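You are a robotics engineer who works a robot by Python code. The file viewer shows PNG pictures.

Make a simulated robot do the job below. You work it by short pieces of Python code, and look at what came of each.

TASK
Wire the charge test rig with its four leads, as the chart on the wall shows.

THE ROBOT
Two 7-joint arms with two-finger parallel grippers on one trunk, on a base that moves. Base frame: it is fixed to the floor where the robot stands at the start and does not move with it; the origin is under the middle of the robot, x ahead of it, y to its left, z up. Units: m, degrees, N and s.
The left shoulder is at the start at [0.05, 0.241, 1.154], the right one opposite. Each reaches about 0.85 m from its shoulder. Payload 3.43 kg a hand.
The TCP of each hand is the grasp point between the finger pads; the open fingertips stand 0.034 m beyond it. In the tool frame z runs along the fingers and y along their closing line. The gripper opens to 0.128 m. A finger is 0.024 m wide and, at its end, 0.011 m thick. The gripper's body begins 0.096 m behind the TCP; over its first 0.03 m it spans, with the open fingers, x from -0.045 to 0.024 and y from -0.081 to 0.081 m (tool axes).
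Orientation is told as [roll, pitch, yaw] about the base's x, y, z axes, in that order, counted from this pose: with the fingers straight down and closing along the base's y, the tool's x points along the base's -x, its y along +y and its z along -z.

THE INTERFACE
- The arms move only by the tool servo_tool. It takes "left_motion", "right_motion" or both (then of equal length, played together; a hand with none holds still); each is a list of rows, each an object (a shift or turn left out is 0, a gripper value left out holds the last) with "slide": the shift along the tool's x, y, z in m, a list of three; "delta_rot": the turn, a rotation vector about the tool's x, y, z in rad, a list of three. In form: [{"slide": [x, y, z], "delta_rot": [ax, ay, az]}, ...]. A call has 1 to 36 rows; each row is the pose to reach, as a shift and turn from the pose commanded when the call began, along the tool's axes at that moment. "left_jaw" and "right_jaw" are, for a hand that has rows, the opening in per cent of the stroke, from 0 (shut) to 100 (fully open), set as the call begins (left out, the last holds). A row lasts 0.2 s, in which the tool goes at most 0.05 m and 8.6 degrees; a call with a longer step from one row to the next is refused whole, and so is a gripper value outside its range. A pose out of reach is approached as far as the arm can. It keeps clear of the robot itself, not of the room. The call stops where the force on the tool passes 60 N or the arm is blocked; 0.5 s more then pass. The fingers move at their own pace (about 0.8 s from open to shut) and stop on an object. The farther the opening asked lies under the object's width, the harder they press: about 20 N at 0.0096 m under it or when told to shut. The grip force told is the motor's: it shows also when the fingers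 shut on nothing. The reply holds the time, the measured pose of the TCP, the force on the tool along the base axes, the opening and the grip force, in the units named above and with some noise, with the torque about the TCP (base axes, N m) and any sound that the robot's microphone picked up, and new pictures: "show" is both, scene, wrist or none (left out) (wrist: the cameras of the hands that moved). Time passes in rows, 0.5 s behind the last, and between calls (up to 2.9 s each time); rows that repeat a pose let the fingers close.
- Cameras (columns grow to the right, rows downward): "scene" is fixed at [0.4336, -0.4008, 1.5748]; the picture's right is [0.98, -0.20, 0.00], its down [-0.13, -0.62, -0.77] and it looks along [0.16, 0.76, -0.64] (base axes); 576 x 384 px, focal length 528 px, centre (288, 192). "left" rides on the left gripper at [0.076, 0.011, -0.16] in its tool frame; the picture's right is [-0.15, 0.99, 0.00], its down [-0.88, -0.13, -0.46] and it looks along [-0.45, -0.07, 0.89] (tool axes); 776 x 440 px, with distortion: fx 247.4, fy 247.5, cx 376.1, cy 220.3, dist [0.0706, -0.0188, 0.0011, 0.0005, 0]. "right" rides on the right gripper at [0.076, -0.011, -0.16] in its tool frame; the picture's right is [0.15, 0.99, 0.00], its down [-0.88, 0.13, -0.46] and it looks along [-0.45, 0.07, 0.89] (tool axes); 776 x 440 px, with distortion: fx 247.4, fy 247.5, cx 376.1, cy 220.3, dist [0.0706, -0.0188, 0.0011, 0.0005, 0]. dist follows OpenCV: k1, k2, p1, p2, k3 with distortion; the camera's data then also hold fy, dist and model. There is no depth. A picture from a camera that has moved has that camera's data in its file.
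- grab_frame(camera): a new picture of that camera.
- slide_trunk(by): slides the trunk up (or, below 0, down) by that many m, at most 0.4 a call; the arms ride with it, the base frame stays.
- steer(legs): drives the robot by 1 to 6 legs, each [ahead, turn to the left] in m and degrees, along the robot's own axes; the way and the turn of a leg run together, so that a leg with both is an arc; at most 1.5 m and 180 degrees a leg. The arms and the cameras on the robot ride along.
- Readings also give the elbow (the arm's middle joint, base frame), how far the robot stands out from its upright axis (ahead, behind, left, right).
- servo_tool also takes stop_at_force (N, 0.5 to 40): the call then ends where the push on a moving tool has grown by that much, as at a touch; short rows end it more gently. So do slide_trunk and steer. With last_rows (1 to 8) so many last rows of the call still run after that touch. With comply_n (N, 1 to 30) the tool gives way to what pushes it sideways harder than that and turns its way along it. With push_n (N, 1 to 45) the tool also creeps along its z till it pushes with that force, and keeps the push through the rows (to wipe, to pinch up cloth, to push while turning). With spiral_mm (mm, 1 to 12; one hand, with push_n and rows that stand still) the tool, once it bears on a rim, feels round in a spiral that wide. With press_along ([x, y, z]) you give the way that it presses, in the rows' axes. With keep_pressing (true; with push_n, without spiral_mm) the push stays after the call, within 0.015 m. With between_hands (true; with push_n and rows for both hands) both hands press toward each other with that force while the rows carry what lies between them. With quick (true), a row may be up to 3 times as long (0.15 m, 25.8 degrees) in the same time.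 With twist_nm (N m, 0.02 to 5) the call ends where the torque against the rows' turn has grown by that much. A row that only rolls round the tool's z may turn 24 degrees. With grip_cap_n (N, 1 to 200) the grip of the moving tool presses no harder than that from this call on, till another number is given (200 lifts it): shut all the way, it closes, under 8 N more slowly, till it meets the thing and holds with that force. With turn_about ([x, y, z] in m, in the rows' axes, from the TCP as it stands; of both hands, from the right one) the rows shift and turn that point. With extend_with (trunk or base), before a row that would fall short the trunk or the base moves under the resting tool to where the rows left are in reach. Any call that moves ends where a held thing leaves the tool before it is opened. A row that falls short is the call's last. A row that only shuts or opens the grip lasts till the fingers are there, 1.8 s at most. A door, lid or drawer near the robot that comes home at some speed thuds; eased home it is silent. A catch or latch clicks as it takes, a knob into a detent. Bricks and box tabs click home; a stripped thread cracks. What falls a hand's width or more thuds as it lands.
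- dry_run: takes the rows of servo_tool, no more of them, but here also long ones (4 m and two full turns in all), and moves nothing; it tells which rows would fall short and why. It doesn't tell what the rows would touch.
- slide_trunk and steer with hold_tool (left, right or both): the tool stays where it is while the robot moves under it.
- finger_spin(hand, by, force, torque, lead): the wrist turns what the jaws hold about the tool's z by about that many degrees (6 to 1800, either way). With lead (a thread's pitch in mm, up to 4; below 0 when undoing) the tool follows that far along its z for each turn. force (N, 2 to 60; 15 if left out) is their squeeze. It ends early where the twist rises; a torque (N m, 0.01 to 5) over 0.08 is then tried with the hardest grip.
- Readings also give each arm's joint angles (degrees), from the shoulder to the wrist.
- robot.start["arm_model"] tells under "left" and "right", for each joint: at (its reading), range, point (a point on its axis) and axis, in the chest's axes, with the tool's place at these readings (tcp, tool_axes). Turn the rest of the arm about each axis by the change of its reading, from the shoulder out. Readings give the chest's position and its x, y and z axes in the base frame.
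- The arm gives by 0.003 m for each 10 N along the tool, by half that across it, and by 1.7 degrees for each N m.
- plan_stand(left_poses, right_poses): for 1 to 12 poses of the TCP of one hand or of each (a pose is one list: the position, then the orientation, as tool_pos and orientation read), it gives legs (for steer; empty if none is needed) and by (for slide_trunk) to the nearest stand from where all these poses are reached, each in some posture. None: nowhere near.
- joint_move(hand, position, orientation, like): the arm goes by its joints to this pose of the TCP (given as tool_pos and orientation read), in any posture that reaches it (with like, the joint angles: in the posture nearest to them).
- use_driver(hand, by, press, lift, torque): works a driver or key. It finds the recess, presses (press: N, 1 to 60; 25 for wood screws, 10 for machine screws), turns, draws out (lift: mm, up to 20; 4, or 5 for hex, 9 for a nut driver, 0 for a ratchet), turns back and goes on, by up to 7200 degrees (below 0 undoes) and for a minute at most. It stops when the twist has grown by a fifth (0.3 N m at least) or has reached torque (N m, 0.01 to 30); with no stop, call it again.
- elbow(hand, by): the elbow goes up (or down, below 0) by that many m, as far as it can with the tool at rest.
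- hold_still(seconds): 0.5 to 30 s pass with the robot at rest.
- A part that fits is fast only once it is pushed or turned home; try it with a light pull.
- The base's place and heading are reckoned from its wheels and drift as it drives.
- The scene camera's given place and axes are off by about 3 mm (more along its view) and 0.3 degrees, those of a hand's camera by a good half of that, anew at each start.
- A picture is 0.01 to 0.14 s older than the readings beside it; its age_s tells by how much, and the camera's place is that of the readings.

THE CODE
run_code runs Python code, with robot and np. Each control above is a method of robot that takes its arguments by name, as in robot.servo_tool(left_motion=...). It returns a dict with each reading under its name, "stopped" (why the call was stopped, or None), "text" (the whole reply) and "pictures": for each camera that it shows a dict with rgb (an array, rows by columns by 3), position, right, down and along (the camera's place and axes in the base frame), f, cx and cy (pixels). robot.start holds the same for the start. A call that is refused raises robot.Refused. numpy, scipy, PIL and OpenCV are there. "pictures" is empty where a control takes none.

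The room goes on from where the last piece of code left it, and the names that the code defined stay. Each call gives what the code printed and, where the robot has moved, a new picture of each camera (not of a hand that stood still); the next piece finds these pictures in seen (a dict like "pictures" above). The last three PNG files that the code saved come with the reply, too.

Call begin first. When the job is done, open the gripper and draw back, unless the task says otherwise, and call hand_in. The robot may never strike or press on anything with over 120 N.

Request:
begin()

```text
The code runs in /workdir/runs/start0.
time_s: 0.0
left_tool_pos: [0.3866, 0.3462, 1.1153]
left_orientation: [-0.1, 0.0, 0.0]
left_ft_force: [-0.2, 0.1, -0.4]
left_torque: [0.02, 0.03, 0.03]
left_width: 0.1281
left_finger_force: 0.0
left_joint angles: [-15.6, 127.2, 30.6, 104.7, 127.1, -90.4, 30.0]
left_elbow: [0.1174, 0.4848, 1.3378]
right_tool_pos: [0.3039, -0.0165, 1.2037]
right_orientation: [0.2, 0.0, 0.0]
right_ft_force: [-0.1, 0.6, 0.7]
right_torque: [0.01, 0.01, -0.02]
right_width: 0.1281
right_finger_force: 0.2
right_joint angles: [121.8, 13.2, -70.3, 94.7, -54.4, 110.8, -86.1]
right_elbow: [0.3048, -0.2954, 1.3203]
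trunk travel left (down, up): [-0.325, 0.076]
robot x, y, heading: [-0.0027, 0.0004, 0.4]
stands out: [0.433, 0.28, 0.556, 0.355]
chest position: [0.0006, -0.0009, 1.1537]
chest axes: [[1.0, 0.0, 0.0], [0.0, 1.0, 0.0], [0.0, 0.0, 1.0]]
at 0 s; pictures: scene, right, left
```

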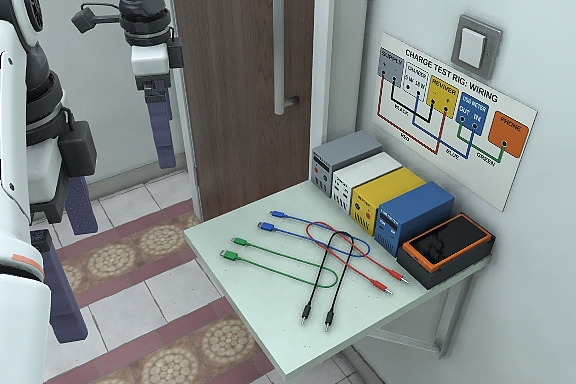

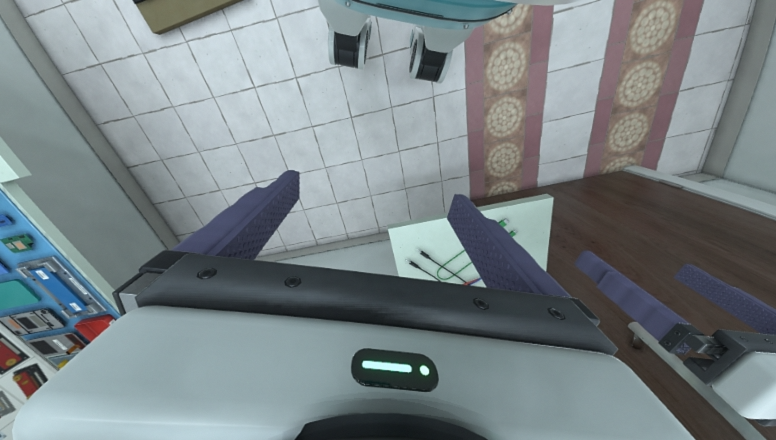

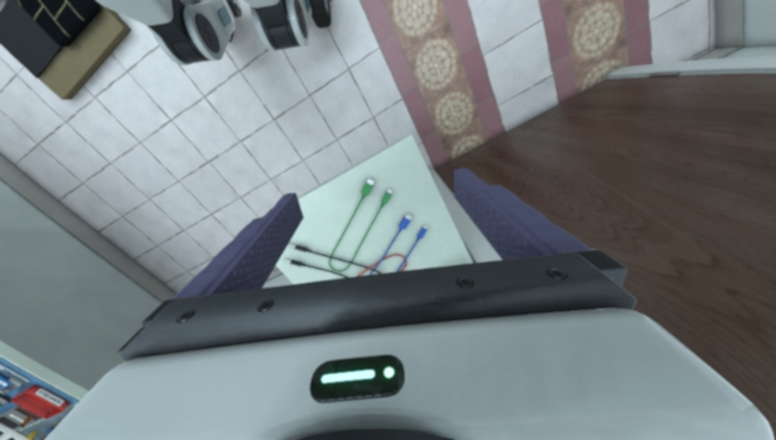

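```python
from PIL import Image
import cv2, json
print(robot.start.keys())
P=robot.start['pictures']
for k,v in P.items():
    print(k,{a:(b if a!='rgb' else b.shape) for a,b in v.items()})
im=Image.fromarray(P['scene']['rgb'])
im.crop((360,20,550,220)).resize((1140,1200),Image.LANCZOS).save('chart.png')
im.crop((180,120,510,380)).resize((1320,1040),Image.LANCZOS).save('table.png')
print(robot.start['arm_model'])
```

```text
dict_keys(['stopped', 'text', 'time_s', 'left_tool_pos', 'left_orientation', 'left_ft_force', 'left_torque', 'left_width', 'left_finger_force', 'left_joint angles', 'left_elbow', 'right_tool_pos', 'right_orientation', 'right_ft_force', 'right_torque', 'right_width', 'right_finger_force', 'right_joint angles', 'right_elbow', 'trunk travel left (down, up)', 'robot x, y, heading', 'stands out', 'chest position', 'chest axes', 'pictures', 'arm_model'])
scene {'position': array([ 0.4336, -0.4008,  1.5748]), 'right': array([ 0.979 , -0.2041,  0.    ]), 'down': array([-0.1298, -0.6227, -0.7716]), 'along': array([ 0.1575,  0.7553, -0.6361]), 'f': 527.5, 'cx': 288.0, 'cy': 192.0, 'age_s': 0.072, 'rgb': (384, 576, 3)}
right {'position': array([ 0.2283, -0.0282,  1.3634]), 'right': array([-0.1458,  0.9894,  0.0018]), 'down': array([0.8801, 0.1289, 0.4569]), 'along': array([ 0.4517,  0.0682, -0.8895]), 'f': 247.4, 'cx': 376.1, 'cy': 220.3, 'fy': 247.5, 'dist': array([ 0.0706, -0.0188,  0.0011,  0.0005,  0.    ]), 'model': 'radial', 'age_s': 0.051, 'rgb': (440, 776, 3)}
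left {'position': array([0.3107, 0.3597, 1.2736]), 'right': array([ 1.446e-01,  9.895e-01, -5.000e-04]), 'down': array([ 0.8809, -0.1286,  0.4556]), 'along': array([ 0.4507, -0.0663, -0.8902]), 'f': 247.4, 'cx': 376.1, 'cy': 220.3, 'fy': 247.5, 'dist': array([ 0.0706, -0.0188,  0.0011,  0.0005,  0.    ]), 'model': 'radial', 'age_s': 0.027, 'rgb': (440, 776, 3)}
{'left': {'at': [-15.57, 127.15, 30.61, 104.66, 127.11, -90.4, 29.98], 'range': [[-66.0, 170.0], [-23.0, 147.0], [-147.0, 147.0], [2.0, 144.0], [-164.0, 164.0], [-115.0, 115.0], [-172.0, 172.0]], 'point': [[0.05, 0.1767, 0.0], [0.05, 0.2411, 0.0], [0.0651, 0.3153, 0.0541], [0.119, 0.4821, 0.1835], [0.2101, 0.448, 0.1963], [0.3868, 0.3462, 0.1978], [0.3869, 0.3462, 0.1428]], 'axis': [[0.0, -1.0, 0.0], [0.9633, 0.0, -0.2685], [-0.1622, -0.797, -0.5818], [0.3062, 0.5198, -0.7975], [-0.8664, 0.4992, -0.0073], [-0.4992, -0.8665, 0.0001], [-0.0003, 0.0002, 1.0]], 'slides': [False, False, False, False, False, False, False], 'tcp': [0.3869, 0.3461, -0.0382], 'tool_axes': [[-1.0, -0.0005, -0.0003], [-0.0005, 1.0, -0.0002], [0.0003, -0.0002, -1.0]]}, 'right': {'at': [121.85, 13.18, -70.26, 94.66, -54.39, 110.81, -86.14], 'range': [[-66.0, 170.0], [-23.0, 147.0], [-147.0, 147.0], [2.0, 144.0], [-164.0, 164.0], [-115.0, 115.0], [-172.0, 172.0]], 'point': [[0.05, -0.1768, 0.0], [0.05, -0.2412, 0.0], [0.1269, -0.2624, 0.0478], [0.3065, -0.2935, 0.1673], [0.3169, -0.2071, 0.2125], [0.304, -0.017, 0.2853], [0.3041, -0.0169, 0.2303]], 'axis': [[0.0, -1.0, 0.0], [0.5277, 0.0, -0.8494], [0.827, -0.2281, 0.5138], [-0.5621, -0.3288, 0.7589], [-0.0631, 0.9319, 0.3571], [-0.9977, -0.0672, -0.0009], [0.0008, 0.0021, -1.0]], 'slides': [False, False, False, False, False, False, False], 'tcp': [0.3042, -0.0165, 0.0493], 'tool_axes': [[-1.0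, 0.0002, -0.0008], [0.0002, 1.0, 0.0021], [0.0008, 0.0021, -1.0]]}}
at 0 s; pictures: chart.png, table.png
```

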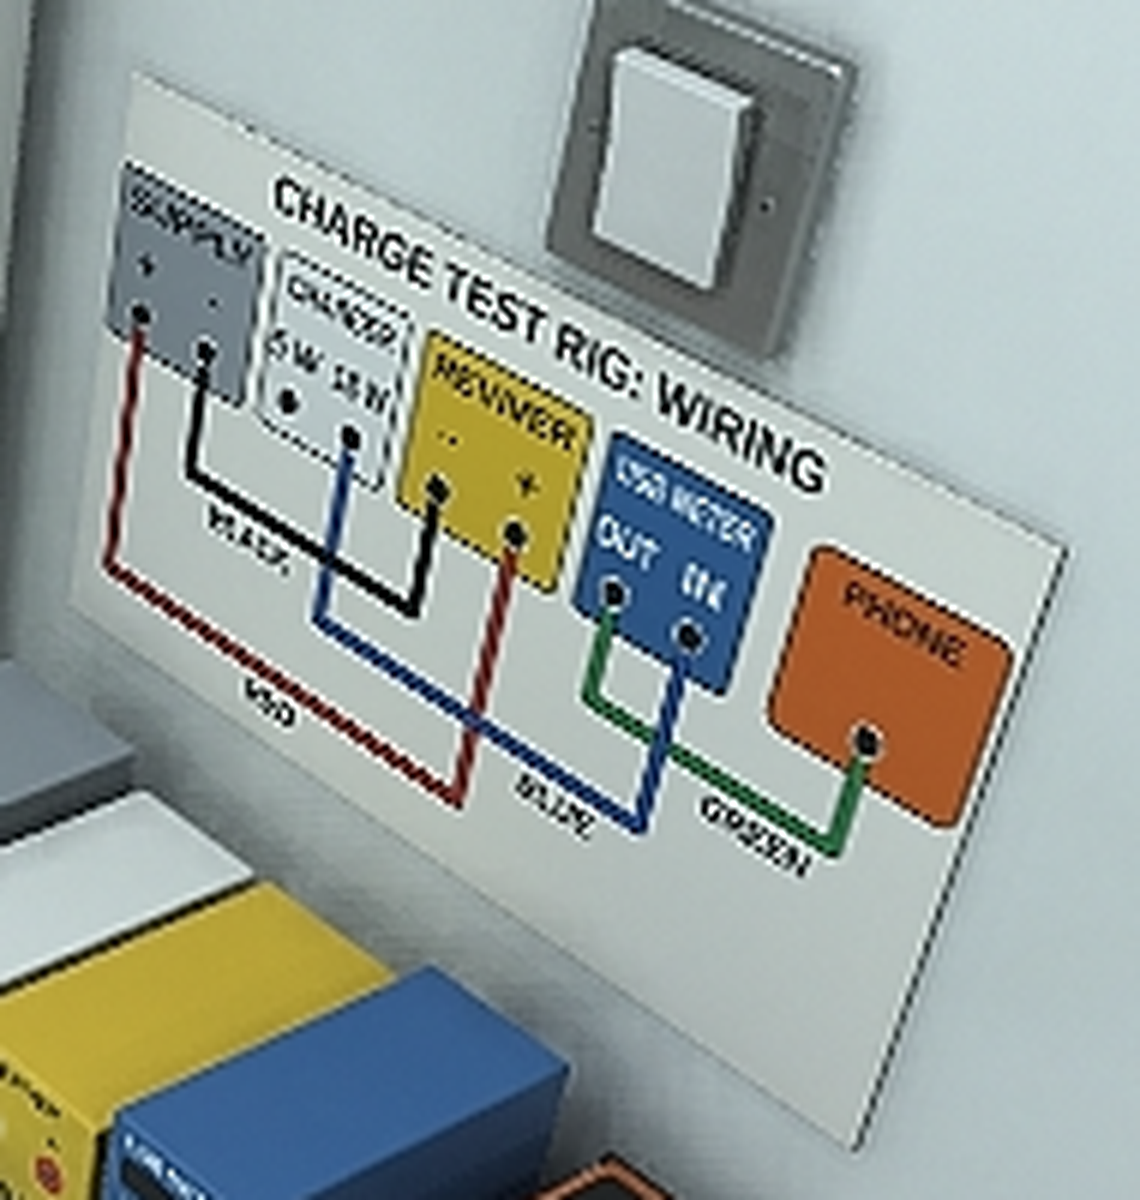

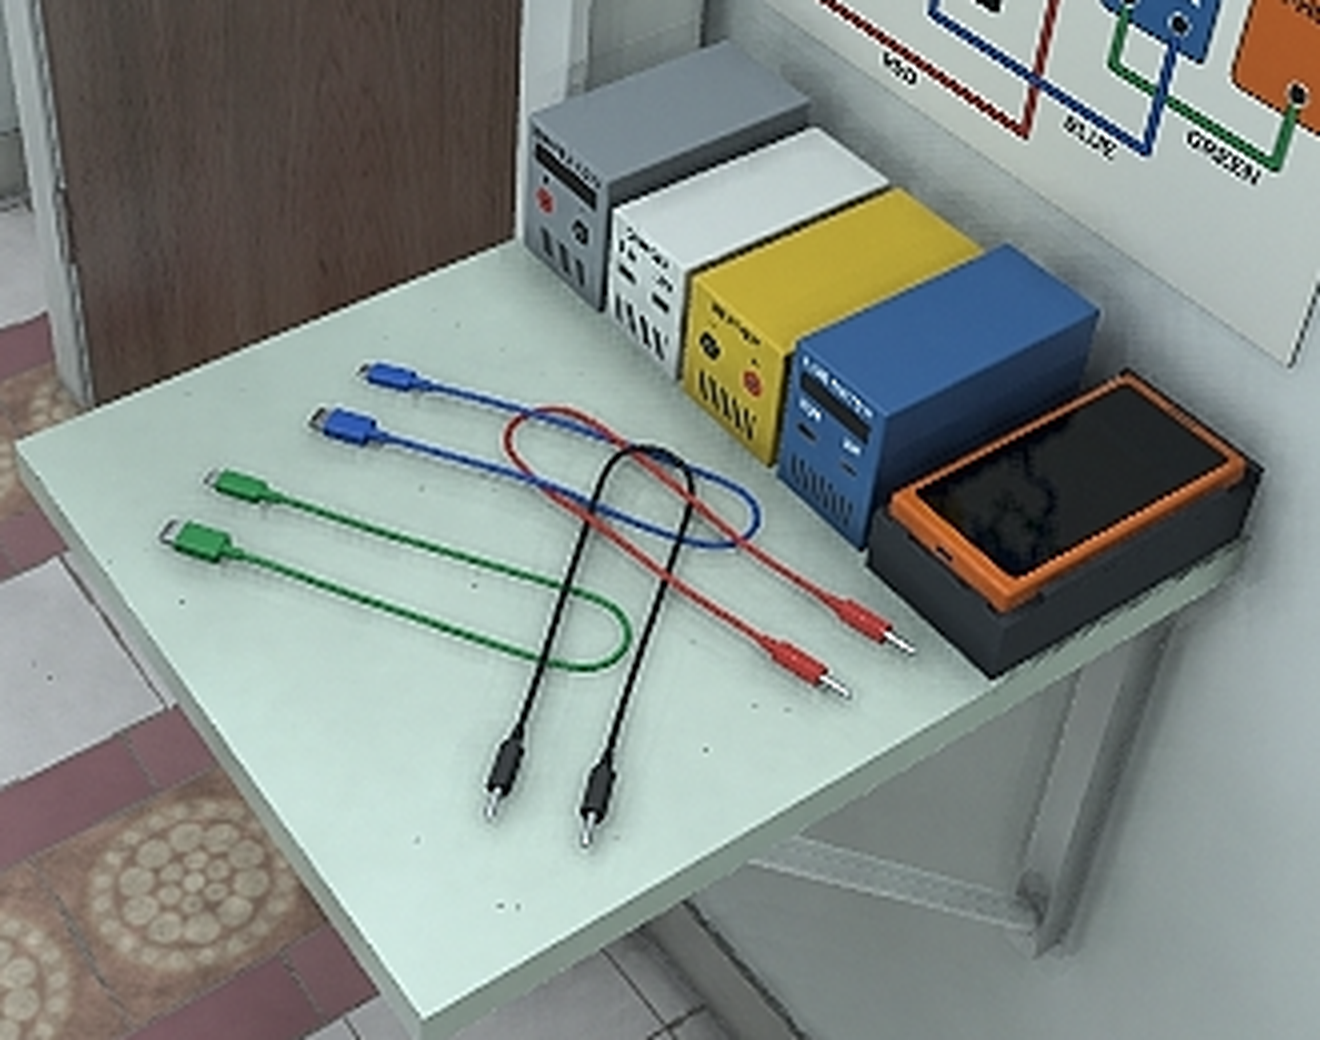

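```python
from scipy.spatial.transform import Rotation as Rot
np.set_printoptions(precision=4,suppress=True,linewidth=150)
R0=np.array([[-1,0,0],[0,1,0],[0,0,-1.]])
def o2R(o): return Rot.from_euler('xyz',o,degrees=True).as_matrix()@R0
def R2o(R): return Rot.from_matrix(R@R0.T).as_euler('xyz',degrees=True)
def camM(c): return np.array([c['right'],c['down'],c['along']],float).T
def Kof(c): return np.array([[c['f'],0,c['cx']],[0,c.get('fy',c['f']),c['cy']],[0,0,1.]])
def ray(c,uv):
    d=np.array(c.get('dist',np.zeros(5)),float)
    p=cv2.undistortPointsIter(np.array([[uv]],float),Kof(c),d,None,None,(3,100,1e-10))[0,0]
    v=camM(c)@np.array([p[0],p[1],1.]); return np.array(c['position'],float),v/np.linalg.norm(v)
def proj(c,X):
    X=np.atleast_2d(X).astype(float)
    q=(X-c['position'])@np.linalg.inv(camM(c)).T
    d=np.array(c.get('dist',np.zeros(5)),float)
    uv,_=cv2.projectPoints(q,np.zeros(3),np.zeros(3),Kof(c),d)
    return uv[:,0]
def tri(obs):
    A=np.zeros((3,3));b=np.zeros(3)
    rs=[ray(c,uv) for c,uv in obs]
    for o,v in rs:
        M=np.eye(3)-np.outer(v,v);A+=M;b+=M@o
    X=np.linalg.solve(A,b)
    return X,[round(float(np.linalg.norm(np.cross(X-o,v))),4) for o,v in rs]
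def onz(c,uv,z):
    o,v=ray(c,uv); return o+v*(z-o[2])/v[2]
def crop(c,box,s,name,grid=None):
    from PIL import ImageDraw
    a=c['rgb'] if isinstance(c,dict) else c
    im=Image.fromarray(a).crop(box).resize((int((box[2]-box[0])*s),int((box[3]-box[1])*s)),Image.BICUBIC)
    if grid:
        d=ImageDraw.Draw(im)
        for x in range((box[0]//grid+1)*grid,box[2],grid):
            X=(x+.5-box[0])*s; d.line([(X,0),(X,10)],fill=(255,0,0)); d.text((X+2,10),str(x),fill=(255,0,0))
        for y in range((box[1]//grid+1)*grid,box[3],grid):
            Y=(y+.5-box[1])*s; d.line([(0,Y),(10,Y)],fill=(255,0,0)); d.text((12,Y-5),str(y),fill=(255,0,0))
    if name: im.save(name)
    return im
S,Lc,Rc=P['scene'],P['left'],P['right']
print(tri([(S,(184,230)),(Lc,(413,135)),(Rc,(554,196))]))
print(tri([(S,(286,374)),(Rc,(388,229))]))
print(tri([(S,(229,255)),(Lc,(367,188))]))
print(tri([(S,(240,241)),(Lc,(386,198))]))
print(tri([(S,(306,311)),(Lc,(302,248)),(Rc,(425,254))]))
```

```text
(array([0.3846, 0.4125, 0.8202]), [0.0039, 0.001, 0.0047])
(array([0.5228, 0.0471, 0.8255]), [0.0018, 0.0018])
(array([0.4662, 0.3196, 0.8289]), [0.0007, 0.0007])
(array([0.4919, 0.3528, 0.8292]), [0.0012, 0.0012])
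(array([0.5821, 0.158 , 0.8249]), [0.0032, 0.0014, 0.0035])
at 0 s; pictures: none, as the robot has not moved
```

```python
ZT=0.822
def t4(x,y): return (180+x/4-.5,120+y/4-.5)
pts={'tab_nearleft':(17,442),'tab_nearright':(425,1020),'tab_farright':(1245,560),'sup_bl':(526,245),'sup_br':(600,310),'ch_br':(676,380),'rev_br':(770,466),'met_bl':(781,478),'met_br':(862,550),'ph_bl':(868,572),'ph_br':(995,678),'ph_far':(1245,535)}
for k,p in pts.items(): print(k,onz(S,t4(*p),ZT))
pts={'blueC':(392,376),'blueCtip':(360,370),'blueA':(347,427),'blueAtip':(310,417),'greenC':(240,486),'greenCtip':(205,476),'greenA':(200,542),'greenAtip':(162,530),'blk1':(505,765),'blk1tip':(491,818),'blk2':(598,792),'blk2tip':(585,845),'red1':(797,660),'red1tip':(850,695),'red2':(862,618),'red2tip':(915,650),'blkloop':(650,448),'redloop':(520,415),'blueloop':(757,520),'greenloop':(628,640)}
for k,p in pts.items(): print(k,onz(S,t4(*p),ZT+.004))
```

```text
tab_nearleft [0.3843 0.4163 0.822 ]
tab_nearright [0.524 0.05  0.822]
tab_farright [0.9634 0.211  0.822 ]
sup_bl [0.6802 0.5221 0.822 ]
sup_br [0.7066 0.4572 0.822 ]
ch_br [0.7309 0.3929 0.822 ]
rev_br [0.7588 0.3202 0.822 ]
met_bl [0.7614 0.3108 0.822 ]
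met_br [0.7837 0.2552 0.822 ]
ph_bl [0.7814 0.2409 0.822 ]
ph_br [0.8148 0.1667 0.822 ]
ph_far [0.9717 0.2263 0.822 ]
blueC [0.5825 0.4225 0.826 ]
blueCtip [0.5667 0.4307 0.826 ]
blueA [0.5522 0.3885 0.826 ]
blueAtip [0.5347 0.3999 0.826 ]
greenC [0.4922 0.3569 0.826 ]
greenCtip [0.4759 0.3676 0.826 ]
greenA [0.468  0.3226 0.826 ]
greenAtip [0.4507 0.3345 0.826 ]
blk1 [0.5827 0.1616 0.826 ]
blk1tip [0.5704 0.1356 0.826 ]
blk2 [0.6188 0.1394 0.826 ]
blk2tip [0.6062 0.114  0.826 ]
red1 [0.7279 0.1923 0.826 ]
red1tip [0.7445 0.1679 0.826 ]
red2 [0.7663 0.2104 0.826 ]
red2tip [0.7833 0.1869 0.826 ]
blkloop [0.7012 0.3414 0.826 ]
redloop [0.642  0.3791 0.826 ]
blueloop [0.7385 0.2814 0.826 ]
greenloop [0.6551 0.2198 0.826 ]
at 0 s; pictures: none, as the robot has not moved
```

```python
th=np.radians(20.5); nW=np.array([np.cos(th),np.sin(th),0]); tW=np.array([-np.sin(th),np.cos(th),0])
def nt(X): return np.array([X@nW,X@tW,X[2]])
for c,uv in [(Lc,(440,166)),(Lc,(520,120)),(Lc,(603,80)),(Lc,(715,55)),(Rc,(470,200)),(Rc,(620,170)),(Rc,(700,180)),(Rc,(190,265)),(Rc,(390,235)),(Rc,(100,120)),(Rc,(160,32)),(S,(200,222)),(S,(188,172)),(S,(100,200)),(S,(350,355))]:
    X=onz(c,uv,0);print(uv,X,nt(X))
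for uv in [(17,442),(425,1020)]: print(nt(onz(S,t4(*uv),ZT)))
print(robot.plan_stand(right_poses=[[0.66,0.49,0.90,0,0,20.5],[0.77,0.2,0.90,0,0,20.5],[0.58,0.16,0.86,0,0,-115]]))
print(robot.plan_stand(left_poses=[[0.66,0.49,0.90,0,0,20.5],[0.77,0.2,0.90,0,0,20.5],[0.58,0.16,0.86,0,0,-115]]))
```

```text
(440, 166) [0.6914 0.6368 0.    ] [0.8707 0.3544 0.    ]
(520, 120) [0.5309 1.0065 0.    ] [0.8498 0.7569 0.    ]
(603, 80) [0.4243 1.3284 0.    ] [0.8627 1.0957 0.    ]
(715, 55) [0.3999 1.7504 0.    ] [0.9876 1.4995 0.    ]
(470, 200) [0.7073 0.604  0.    ] [0.874 0.318 0.   ]
(620, 170) [0.4287 1.3287 0.    ] [0.8668 1.0944 0.    ]
(700, 180) [0.4227 1.7708 0.    ] [1.0161 1.5106 0.    ]
(190, 265) [ 1.4235 -1.0868  0.    ] [ 0.9528 -1.5165  0.    ]
(390, 235) [1.0121 0.1796 0.    ] [ 1.0109 -0.1863  0.    ]
(100, 120) [ 0.5697 -1.3395  0.    ] [ 0.0645 -1.4541  0.    ]
(160, 32) [ 0.1579 -0.971   0.    ] [-0.1922 -0.9648  0.    ]
(200, 222) [0.403  1.3453 0.    ] [0.8486 1.1189 0.    ]
(188, 172) [0.3735 1.7209 0.    ] [0.9525 1.4812 0.    ]
(100, 200) [-0.0365  1.5892  0.    ] [0.5224 1.5013 0.    ]
(350, 355) [0.8522 0.5696 0.    ] [0.9977 0.2351 0.    ]
[0.5057 0.2554 0.822 ]
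[ 0.5083 -0.1367  0.822 ]
{'stopped': None, 'text': 'legs: [[0.0, 63.4], [0.5031, 0.0], [0.0, -63.4]]\nby: 0.0', 'legs': [[0.0, 63.4], [0.5031, 0.0], [0.0, -63.4]], 'by': 0.0, 'pictures': {}}
{'stopped': None, 'text': 'legs: [[0.225, 0.0]]\nby: 0.0', 'legs': [[0.225, 0.0]], 'by': 0.0, 'pictures': {}}
at 0 s; pictures: scene
```

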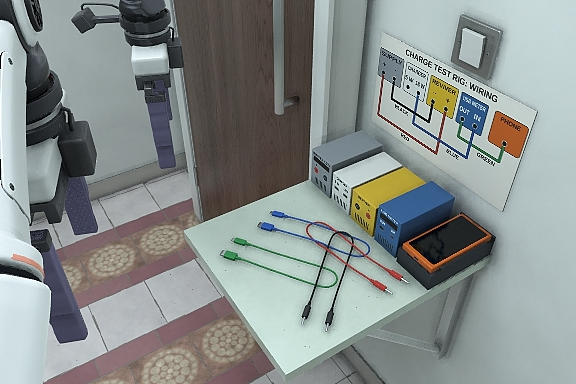

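```python
r=robot.steer(legs=[[0,44.6],[0.275,0],[0,-24.5]])
print(r['text'])
```

```text
time_s: 5.4
left_tool_pos: [0.4333, 0.6623, 1.1156]
left_orientation: [0.1, 0.1, 20.9]
left_ft_force: [0.0, 0.8, 0.5]
left_torque: [-0.01, 0.01, 0.01]
left_width: 0.1281
left_finger_force: 0.1
left_joint angles: [-15.6, 127.1, 30.6, 104.6, 127.1, -90.4, 29.9]
left_elbow: [0.134, 0.6952, 1.3359]
right_tool_pos: [0.4855, 0.2934, 1.2033]
right_orientation: [0.1, -0.1, 20.9]
right_ft_force: [-0.5, 0.1, 0.2]
right_torque: [-0.01, -0.02, -0.02]
right_width: 0.1281
right_finger_force: 0.2
right_joint angles: [121.8, 13.2, -70.2, 94.7, -54.4, 110.8, -86.1]
right_elbow: [0.5875, 0.0343, 1.3176]
trunk travel left (down, up): [-0.325, 0.076]
robot x, y, heading: [0.1988, 0.1993, 20.9]
stands out: [0.433, 0.28, 0.557, 0.355]
chest position: [0.1956, 0.2003, 1.1533]
chest axes: [[0.934, 0.3572, 0.0001], [-0.3572, 0.934, -0.0003], [-0.0002, 0.0002, 1.0]]
at 5 s; pictures: scene, right, left
```

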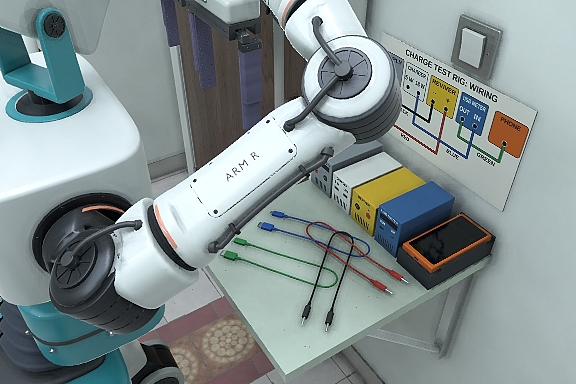

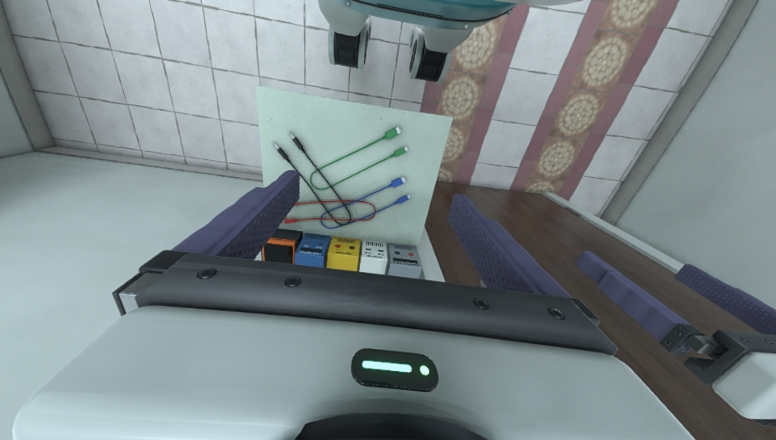

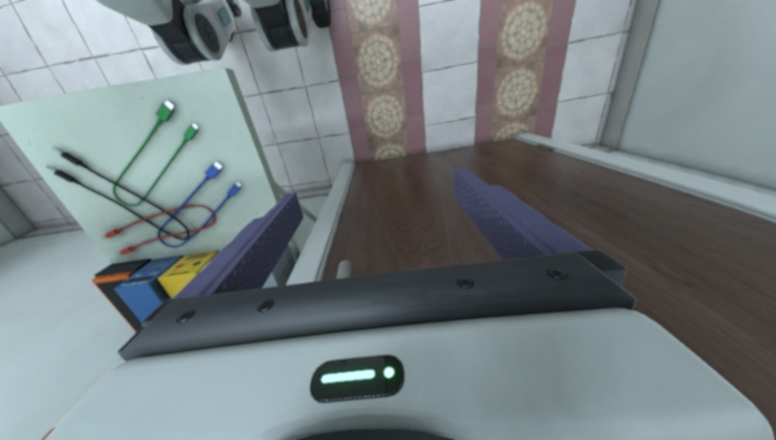

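```python
th=np.radians(20.5)
Wm=np.array([nW,tW,[0,0,1.]]).T   # table frame -> base
def W(n,t,z): return Wm@np.array([n,t,z])
def Rt(yaw=0,tilt=0,roll=0):
    # yaw from the table normal; tilt>0: fingers point ahead; roll about the heading
    return Wm@Rot.from_euler('z',yaw,degrees=True).as_matrix()@Rot.from_euler('x',roll,degrees=True).as_matrix()@Rot.from_euler('y',-tilt,degrees=True).as_matrix()@R0
last=r
def upd(r):
    global last
    if 'right_tool_pos' in r: last={**last,**r}
    return r
def pose(h,r=None):
    r=r or last
    return np.array(r[h+'_tool_pos'],float),o2R(r[h+'_orientation'])
def rows_to(h,wps,step=0.03,astep=7.,start=None):
    p0,Ra=start or pose(h); rows=[]; pc,Rcur=p0,Ra
    for p,R in wps:
        p=pc if p is None else np.array(p,float); R=Rcur if R is None else R
        rv=Rot.from_matrix(Rcur.T@R).as_rotvec()
        n=max(1,int(np.ceil(max(np.linalg.norm(p-pc)/step,np.degrees(np.linalg.norm(rv))/astep))))
        for i in range(1,n+1):
            pi=pc+(p-pc)*i/n; Ri=Rcur@Rot.from_rotvec(rv*i/n).as_matrix()
            rows.append({'slide':(Ra.T@(pi-p0)).tolist(),'delta_rot':Rot.from_matrix(Ra.T@Ri).as_rotvec().tolist()})
        pc,Rcur=p,R
    return rows
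def st(h,r=None):
    r=r or last
    p,R=pose(h,r)
    e=Rot.from_matrix(Wm.T@R@R0.T).as_euler('xyz',degrees=True)
    print(h,'ntz',nt(p),'rpy',e.round(1),'F',nt(np.array(r[h+'_ft_force'])).round(1),'T',nt(np.array(r[h+'_torque'])).round(2),'w',r[h+'_width'],'g',r[h+'_finger_force'],'q',r[h+'_joint angles'],'el',nt(np.array(r[h+'_elbow'])).round(3),'stop',r.get('stopped'))
def extra(r):
    ks=('time_s','left_','right_','trunk travel','robot x','stands out','chest ')
    for l in r['text'].split('\n'):
        if not l.startswith(ks): print('   >>',l)
def go(h,p=None,R=None,wps=None,step=0.03,astep=7.,jaw=None,hold=0,quiet=False,**kw):
    rows=rows_to(h,wps or [(p,R)],step,astep); rows+= [rows[-1]]*hold
    assert len(rows)<=36,len(rows)
    a={h+'_motion':rows}
    if jaw is not None: a[h+'_jaw']=jaw
    r=upd(robot.servo_tool(**a,**kw))
    if not quiet: st(h); extra(r)
    return r
def dry(h,wps,step=0.05,astep=8.5):
    rows=rows_to(h,wps,step,astep)
    if len(rows)>36: rows=[rows[int(i)] for i in np.linspace(0,len(rows)-1,36)]
    print(robot.dry_run(**{h+'_motion':rows})['text'])
def snap(h):
    r=upd(robot.grab_frame(camera=h)); c=r['pictures'][h]
    if h!='scene': c['tcp']=pose(h)
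    return c
print(Rt(0,30)[:,2])
dry('right',[(W(0.70,0.12,0.95),Rt(0,30))])
dry('right',[(W(0.74,0.12,0.90),Rt(0,60))])
dry('right',[(W(0.60,-0.05,0.87),Rt(0,0)),(None,Rt(-135,0))])
dry('right',[(W(0.60,0.2,0.87),Rt(0,0)),(None,Rt(126,0))])
dry('right',[(W(0.79,0.235,0.9),Rt(0,0))])
```

```text
[ 0.4683  0.1751 -0.866 ]
every row is in reach
every row is in reach
every row is in reach
right hand would fall short: row 18, 19, 20, 21, 22 (row 18: joint 7 at its end (1 is at the shoulder); short by 0.002 m and 3.0 degrees; another posture of the arm reaches the last pose; with extend_with the robot looks for a place from which the rows are in reach)
right hand would fall short: row 9 (row 9: the arm would meet the robot's body; short by 0.02 m and 0.0 degrees; no clear posture reaches the last pose from here; it does with the base 0.1 m ahead and 0.0 to the left; it does with the tool turned by [14.0, 5.0, 0.0] degrees about the base axes; with extend_with the robot looks for a place from which the rows are in reach)
at 5 s; pictures: scene
```

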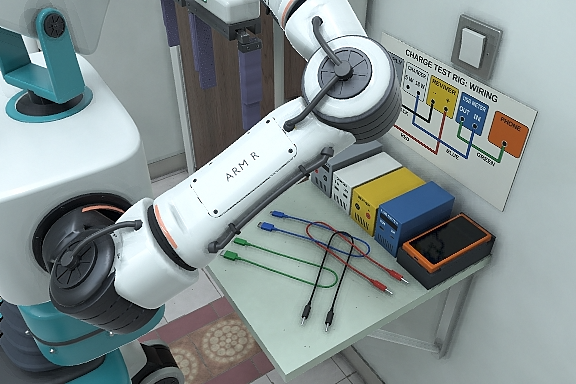

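```python
def view(c,box=None,s=2,name='v.png',rot=True,grid=20):
    # upright crop with original pixel coordinates on the rulers
    from PIL import ImageDraw
    a=c['rgb'];box=box or (0,0,a.shape[1],a.shape[0]); box=tuple(int(b) for b in box)
    im=Image.fromarray(a).crop(box).resize((int((box[2]-box[0])*s),int((box[3]-box[1])*s)),Image.BICUBIC)
    if rot: im=im.rotate(180)
    d=ImageDraw.Draw(im);w,h=im.size
    if grid:
        for x in range((box[0]//grid+1)*grid,box[2],grid):
            X=(x+.5-box[0])*s; X=w-X if rot else X
            d.line([(X,0),(X,8)],fill=(255,0,0)); d.text((X-8,9),str(x),fill=(255,0,0))
        for y in range((box[1]//grid+1)*grid,box[3],grid):
            Y=(y+.5-box[1])*s; Y=h-Y if rot else Y
            d.line([(0,Y),(8,Y)],fill=(255,0,0)); d.text((10,Y-5),str(y),fill=(255,0,0))
    if name: im.save(name)
    return im
go('right',W(0.72,0.09,0.95),Rt(0,30),hold=2)
c1=snap('right'); view(c1,(180,40,580,290),3.5,'a.png')
```

```text
right ntz [0.7202 0.088  0.9493] rpy [  0.2 -29.8  -0.2] F [-0.1 -0.3 -0.5] T [ 0.01 -0.01  0.01] w 0.1281 g 0.1 q [104.6, 19.5, -104.4, 114.4, -111.5, 78.9, -80.6] el [ 0.596 -0.206  1.224] stop None
   >> right joints allow a turn about the tool's z of: [280.0, -100.0]
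at 8 s; pictures: scene, right, a.png
```

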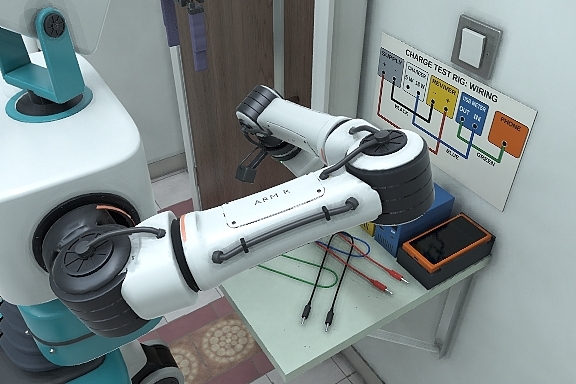

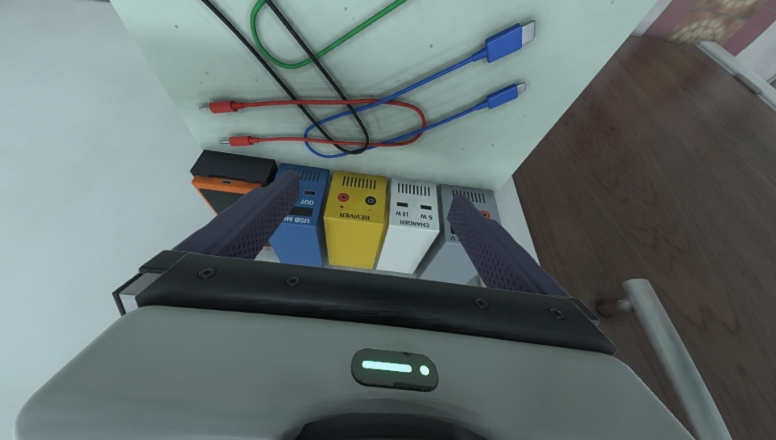

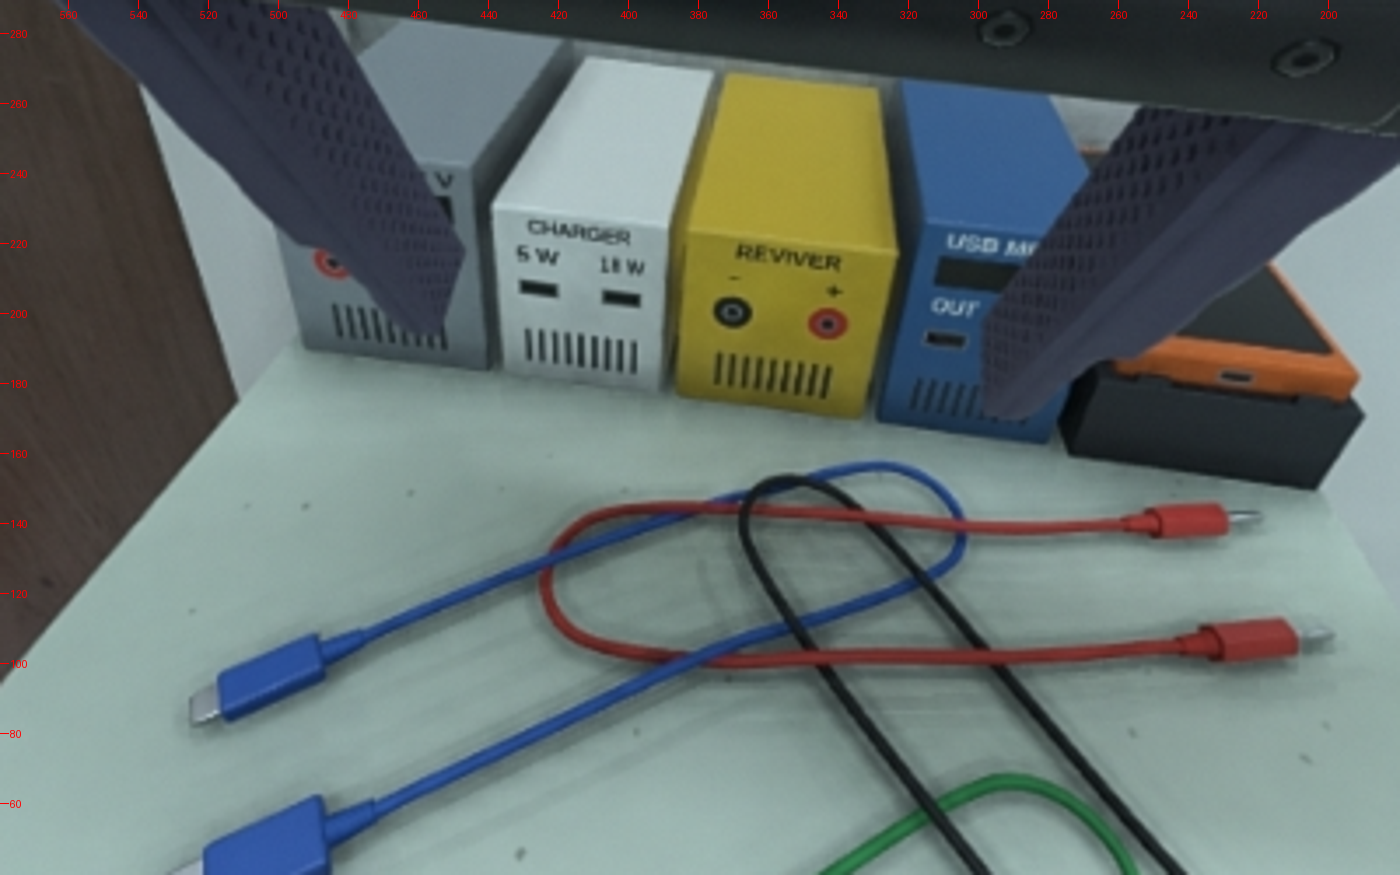

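```python
go('right',W(0.74,0.19,0.96),Rt(0,40),hold=2)
c2=snap('right'); view(c2,(180,40,580,290),3.5,'a.png')
go('right',W(0.74,-0.03,0.96),Rt(0,40),hold=2)
c3=snap('right'); view(c3,(180,40,580,290),3.5,'b.png')
```

```text
right ntz [0.7391 0.1896 0.958 ] rpy [ -0.2 -40.    0. ] F [ 0.   0.  -0.4] T [0.02 0.02 0.  ] w 0.1281 g 0.0 q [103.5, -0.3, -104.8, 100.4, -118.8, 82.2, -73.4] el [ 0.606 -0.099  1.221] stop None
   >> right joints allow a turn about the tool's z of: [280.0, -100.0]
right ntz [ 0.742  -0.0283  0.963 ] rpy [  0.1 -40.1   0.2] F [-0.1 -0.3  0.2] T [-0.01  0.    0.02] w 0.1281 g 0.1 q [110.1, 41.8, -113.7, 129.0, -126.3, 72.9, -83.7] el [ 0.539 -0.311  1.229] stop None
   >> right joints allow a turn about the tool's z of: [310.0, -110.0]
at 11 s; pictures: scene, right, a.png, b.png
```

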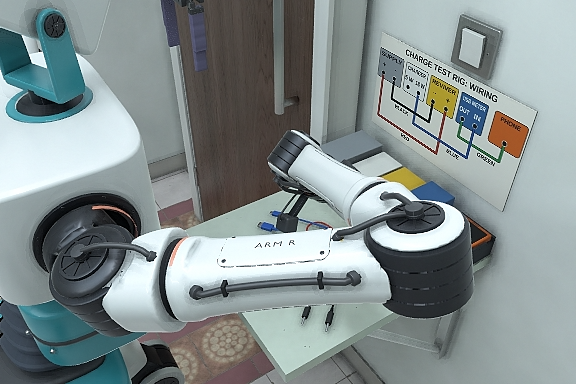

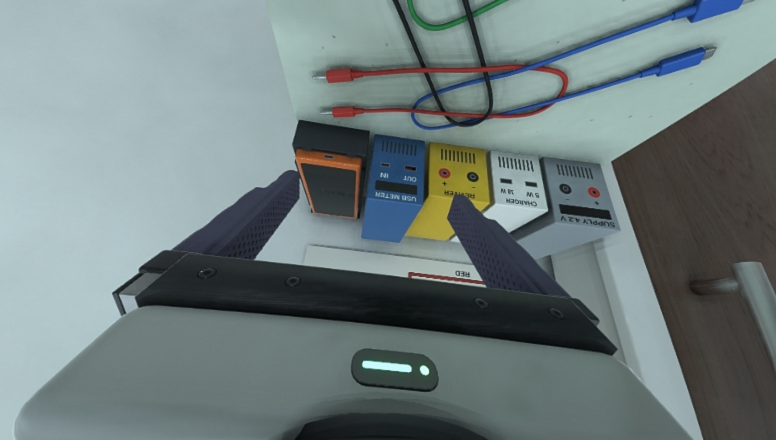

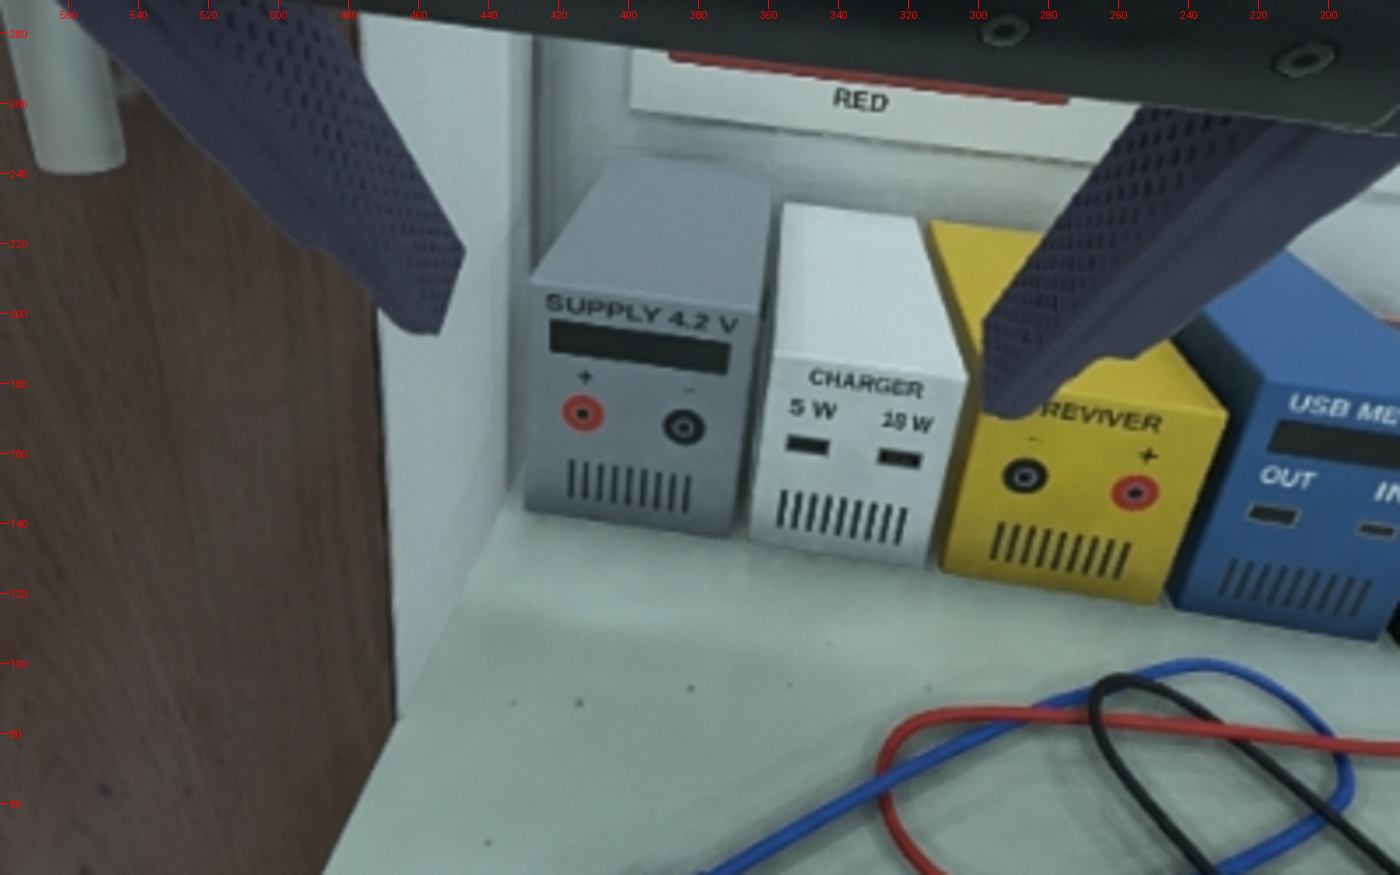

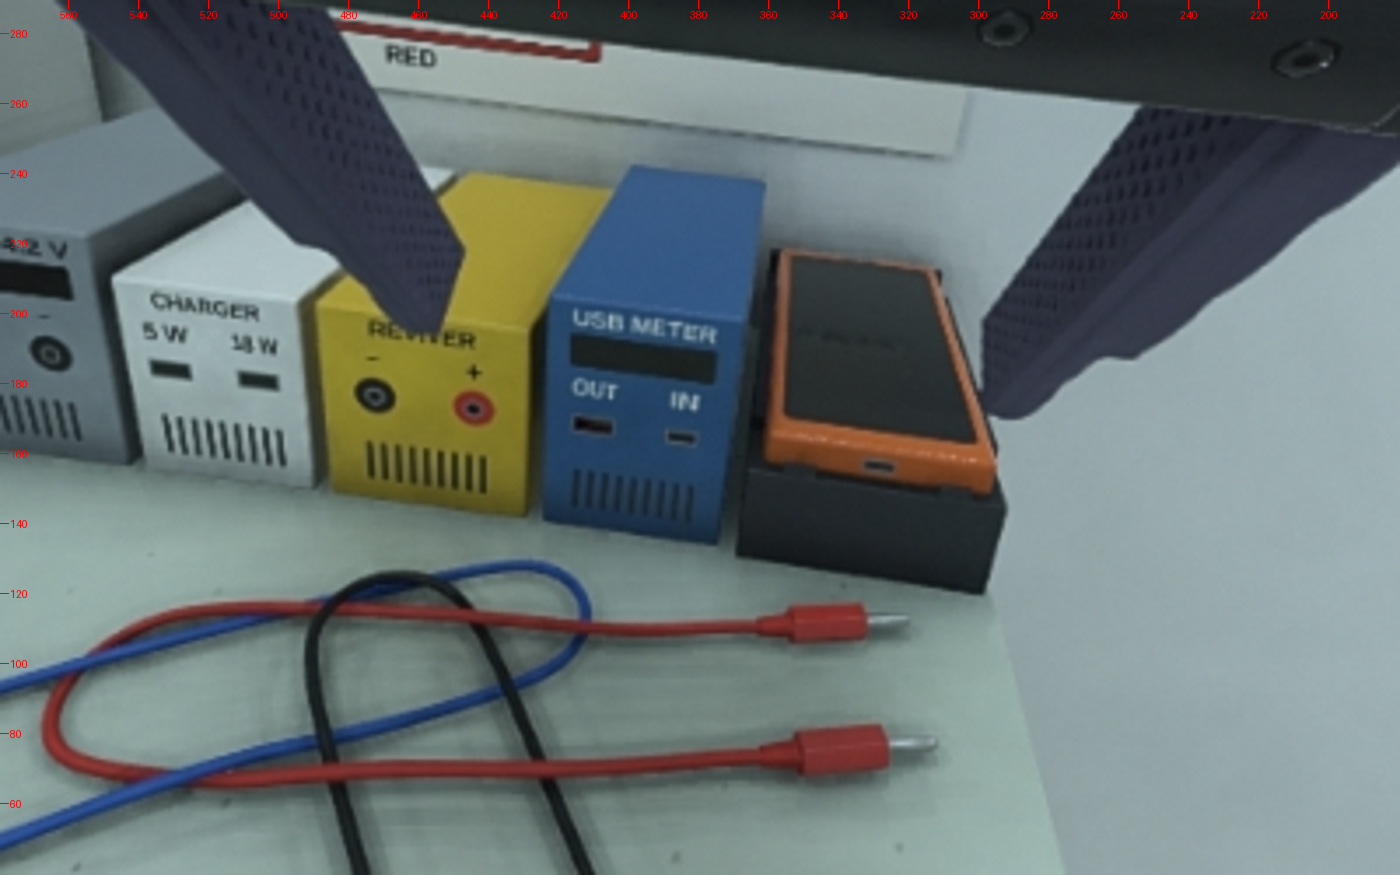

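```python
def px(X,Y,box=(180,40,580,290),s=3.5): return (box[2]-X/s-.5,box[3]-Y/s-.5)
obs={
'sup+':[(c2,px(583,413)),(c3,(594.5,192))],
'sup-':[(c2,px(684,427)),(c3,px(51,354))],
'ch5':[(c1,px(539,289)),(c2,px(808,445)),(c3,px(171,370))],
'ch18':[(c1,px(622,298)),(c2,px(900,459)),(c3,px(259,381))],
'rev-':[(c1,px(732,312)),(c2,px(1025,476)),(c3,px(375,396))],
'rev+':[(c1,px(827,324)),(c2,px(1135,493)),(c3,px(474,408))],
'out':[(c1,px(946,339)),(c2,px(1273,515)),(c3,px(593,425))],
'in':[(c2,px(1376,529)),(c3,px(681,437))],
'phone':[(c1,px(1237,376)),(c3,px(878,465))],
'met_tl':[(c1,px(925,218)),(c2,px(1262,379)),(c3,px(553,295))],
'met_bl':[(c1,px(876,421)),(c2,px(1175,609)),(c3,px(544,520))],
'rev_br':[(c1,px(863,419)),(c2,px(1156,605)),(c3,px(527,516))],
'sup_tr':[(c1,px(471,166)),(c2,px(756,312)),(c3,px(89,236))],
'sup_br':[(c1,px(489,369)),(c2,px(729,537)),(c3,px(135,464))],
'ch_tl':[(c1,px(493,205)),(c2,px(775,353)),(c3,px(112,276))],
'ch_backl':[(c1,px(584,57)),(c2,px(785,202))],
'red2tip':[(c1,px(1262,517)),(c3,px(909,620))],
'red1tip':[(c1,px(1335,635)),(c3,px(938,743))],
}
T={}
for k,o in obs.items():
    X,e=tri(o);T[k]=X;print(k,nt(X),e)
```

```text
sup+ [0.8157 0.2306 0.864 ] [0.0007, 0.0007]
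sup- [0.8177 0.1971 0.863 ] [0.0008, 0.0008]
ch5 [0.8178 0.1563 0.8627] [0.0006, 0.0005, 0.0011]
ch18 [0.8185 0.1264 0.8625] [0.0003, 0.0009, 0.0011]
rev- [0.8194 0.0868 0.8623] [0.0005, 0.0006, 0.001]
rev+ [0.8201 0.0529 0.8622] [0.0006, 0.0008, 0.0013]
out [0.8204 0.0118 0.8621] [0.0003, 0.001, 0.0012]
in [ 0.8213 -0.0182  0.8622] [0.0009, 0.0009]
phone [ 0.8213 -0.0838  0.8631] [0.0008, 0.0008]
met_tl [0.8239 0.0277 0.907 ] [0.0002, 0.0013, 0.0013]
met_bl [0.8215 0.0282 0.8182] [0.0005, 0.0008, 0.0011]
rev_br [0.8212 0.034  0.8188] [0.0006, 0.0009, 0.0014]
sup_tr [0.8211 0.1786 0.9072] [0.0003, 0.0011, 0.0013]
sup_br [0.8204 0.1782 0.8183] [0.0008, 0.0007, 0.001]
ch_tl [0.8181 0.171  0.8952] [0.0005, 0.001, 0.0014]
ch_backl [0.9473 0.1724 0.8981] [0.0003, 0.0003]
red2tip [ 0.7995 -0.0989  0.822 ] [0.0008, 0.0008]
red1tip [ 0.7579 -0.1027  0.8216] [0.001, 0.001]
at 11 s; pictures: none, as the robot has not moved
```

```python
dry('right',[(W(0.80,-0.03,0.96),Rt(0,60)),(W(0.87,-0.03,0.955),Rt(0,70)),(W(0.87,0.15,0.955),Rt(0,70))])
go('right',wps=[(W(0.80,-0.03,0.96),Rt(0,60)),(W(0.87,-0.02,0.955),Rt(0,70))],jaw=10,hold=2)
c4=snap('right'); view(c4,(200,0,560,180),4,'a.png')
```

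```text
right hand would fall short: row 5 (row 5: joint 3, 5 at its end (1 is at the shoulder); short by 0.012 m and 2.0 degrees; another posture of the arm reaches the last pose; with extend_with the robot looks for a place from which the rows are in reach)
right ntz [ 0.8697 -0.0211  0.9557] rpy [ -0.5 -69.5   0.2] F [ 0.4 -0.   0.5] T [-0.01 -0.01  0.  ] w 0.013 g 0.1 q [115.9, 16.4, -146.4, 111.4, -164.2, 65.7, -41.3] el [ 0.582 -0.199  1.269] stop None
   >> right joints allow a turn about the tool's z of: [0.0, 0.0]
at 13 s; pictures: scene, right, a.png
```

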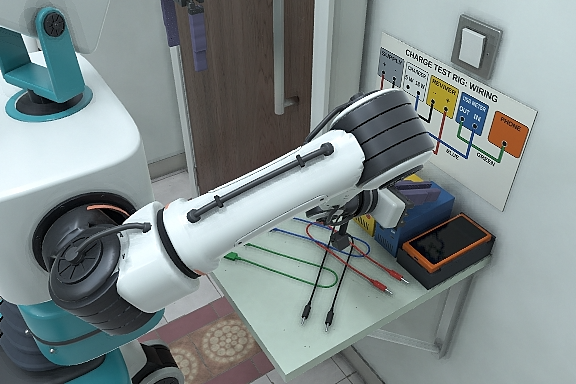

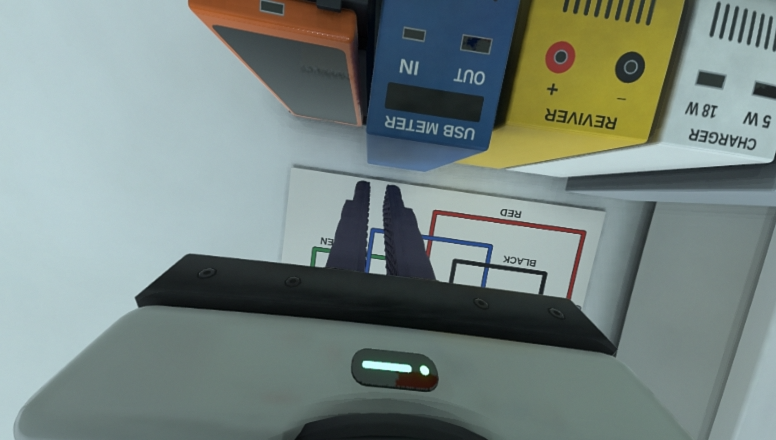

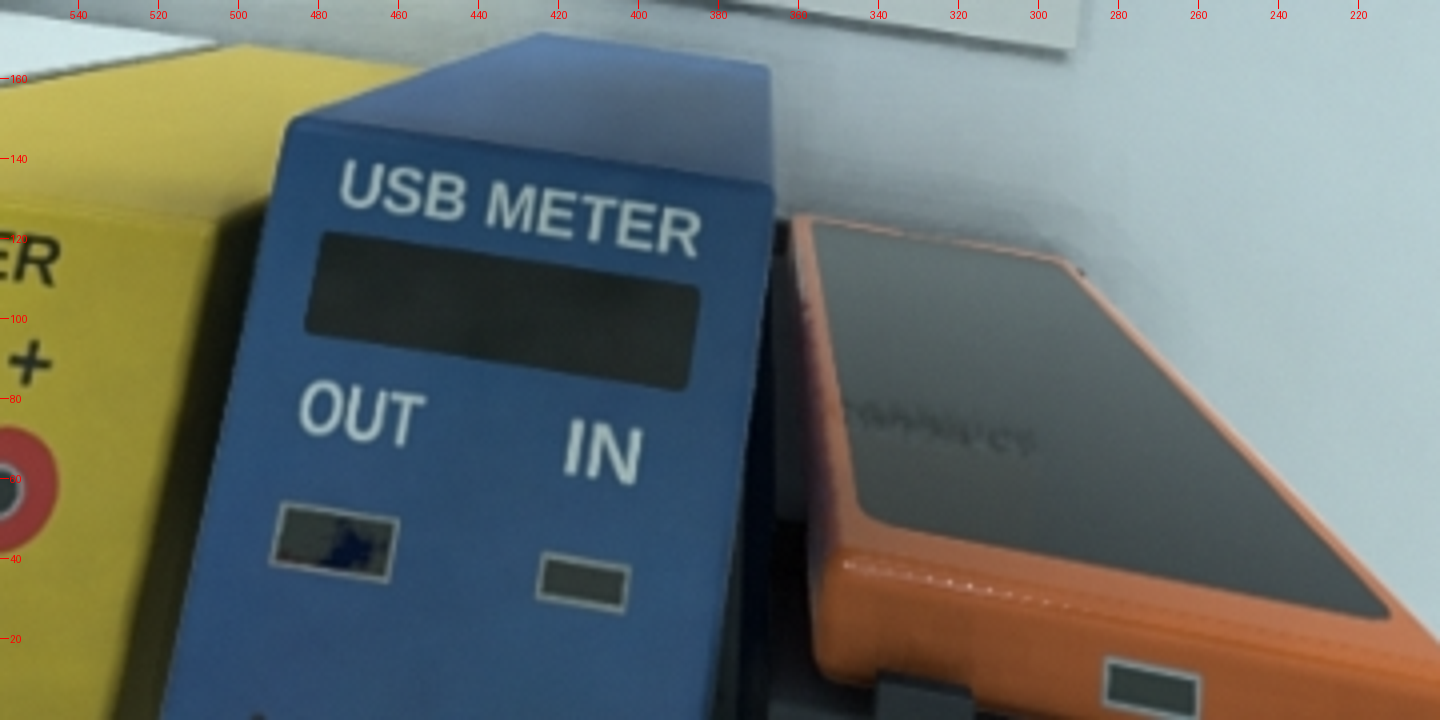

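```python
def ok(h,wps,step=0.05,astep=8.5):
    rows=rows_to(h,wps,step,astep)
    if len(rows)>36: rows=[rows[int(i)] for i in np.linspace(0,len(rows)-1,36)]
    t=robot.dry_run(**{h+'_motion':rows})['text']
    if 'every row is in reach' not in t: print('DRY:',t); return False
    return True
def gos(h,p=None,R=None,wps=None,**kw):
    wps=wps or [(p,R)]
    assert ok(h,wps),'not reachable'
    return go(h,wps=wps,**kw)
gos('right',W(0.87,0.07,0.955),Rt(0,66),hold=3)
c5=snap('right'); view(c5,(200,0,560,180),4,'a.png')
gos('right',W(0.87,0.17,0.955),Rt(0,66),hold=3)
c6=snap('right'); view(c6,(200,0,560,180),4,'b.png')
```

```text
right ntz [0.8694 0.0698 0.9528] rpy [  0.4 -66.8  -0. ] F [-0.1 -0.2  0.2] T [-0.04 -0.02  0.01] w 0.013 g 0.0 q [109.4, 8.7, -133.4, 103.1, -153.5, 68.6, -51.9] el [ 0.6   -0.15   1.244] stop None
   >> right joints allow a turn about the tool's z of: [240.0, -130.0]
right ntz [0.8717 0.1706 0.9543] rpy [ -0.1 -66.   -0.3] F [ 0.7 -0.5  0.3] T [0.01 0.01 0.  ] w 0.013 g 0.0 q [105.2, -6.4, -126.9, 87.3, -143.2, 70.3, -58.2] el [ 0.603 -0.071  1.225] stop None
   >> right joints allow a turn about the tool's z of: [250.0, -60.0]
at 16 s; pictures: scene, right, a.png, b.png
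```

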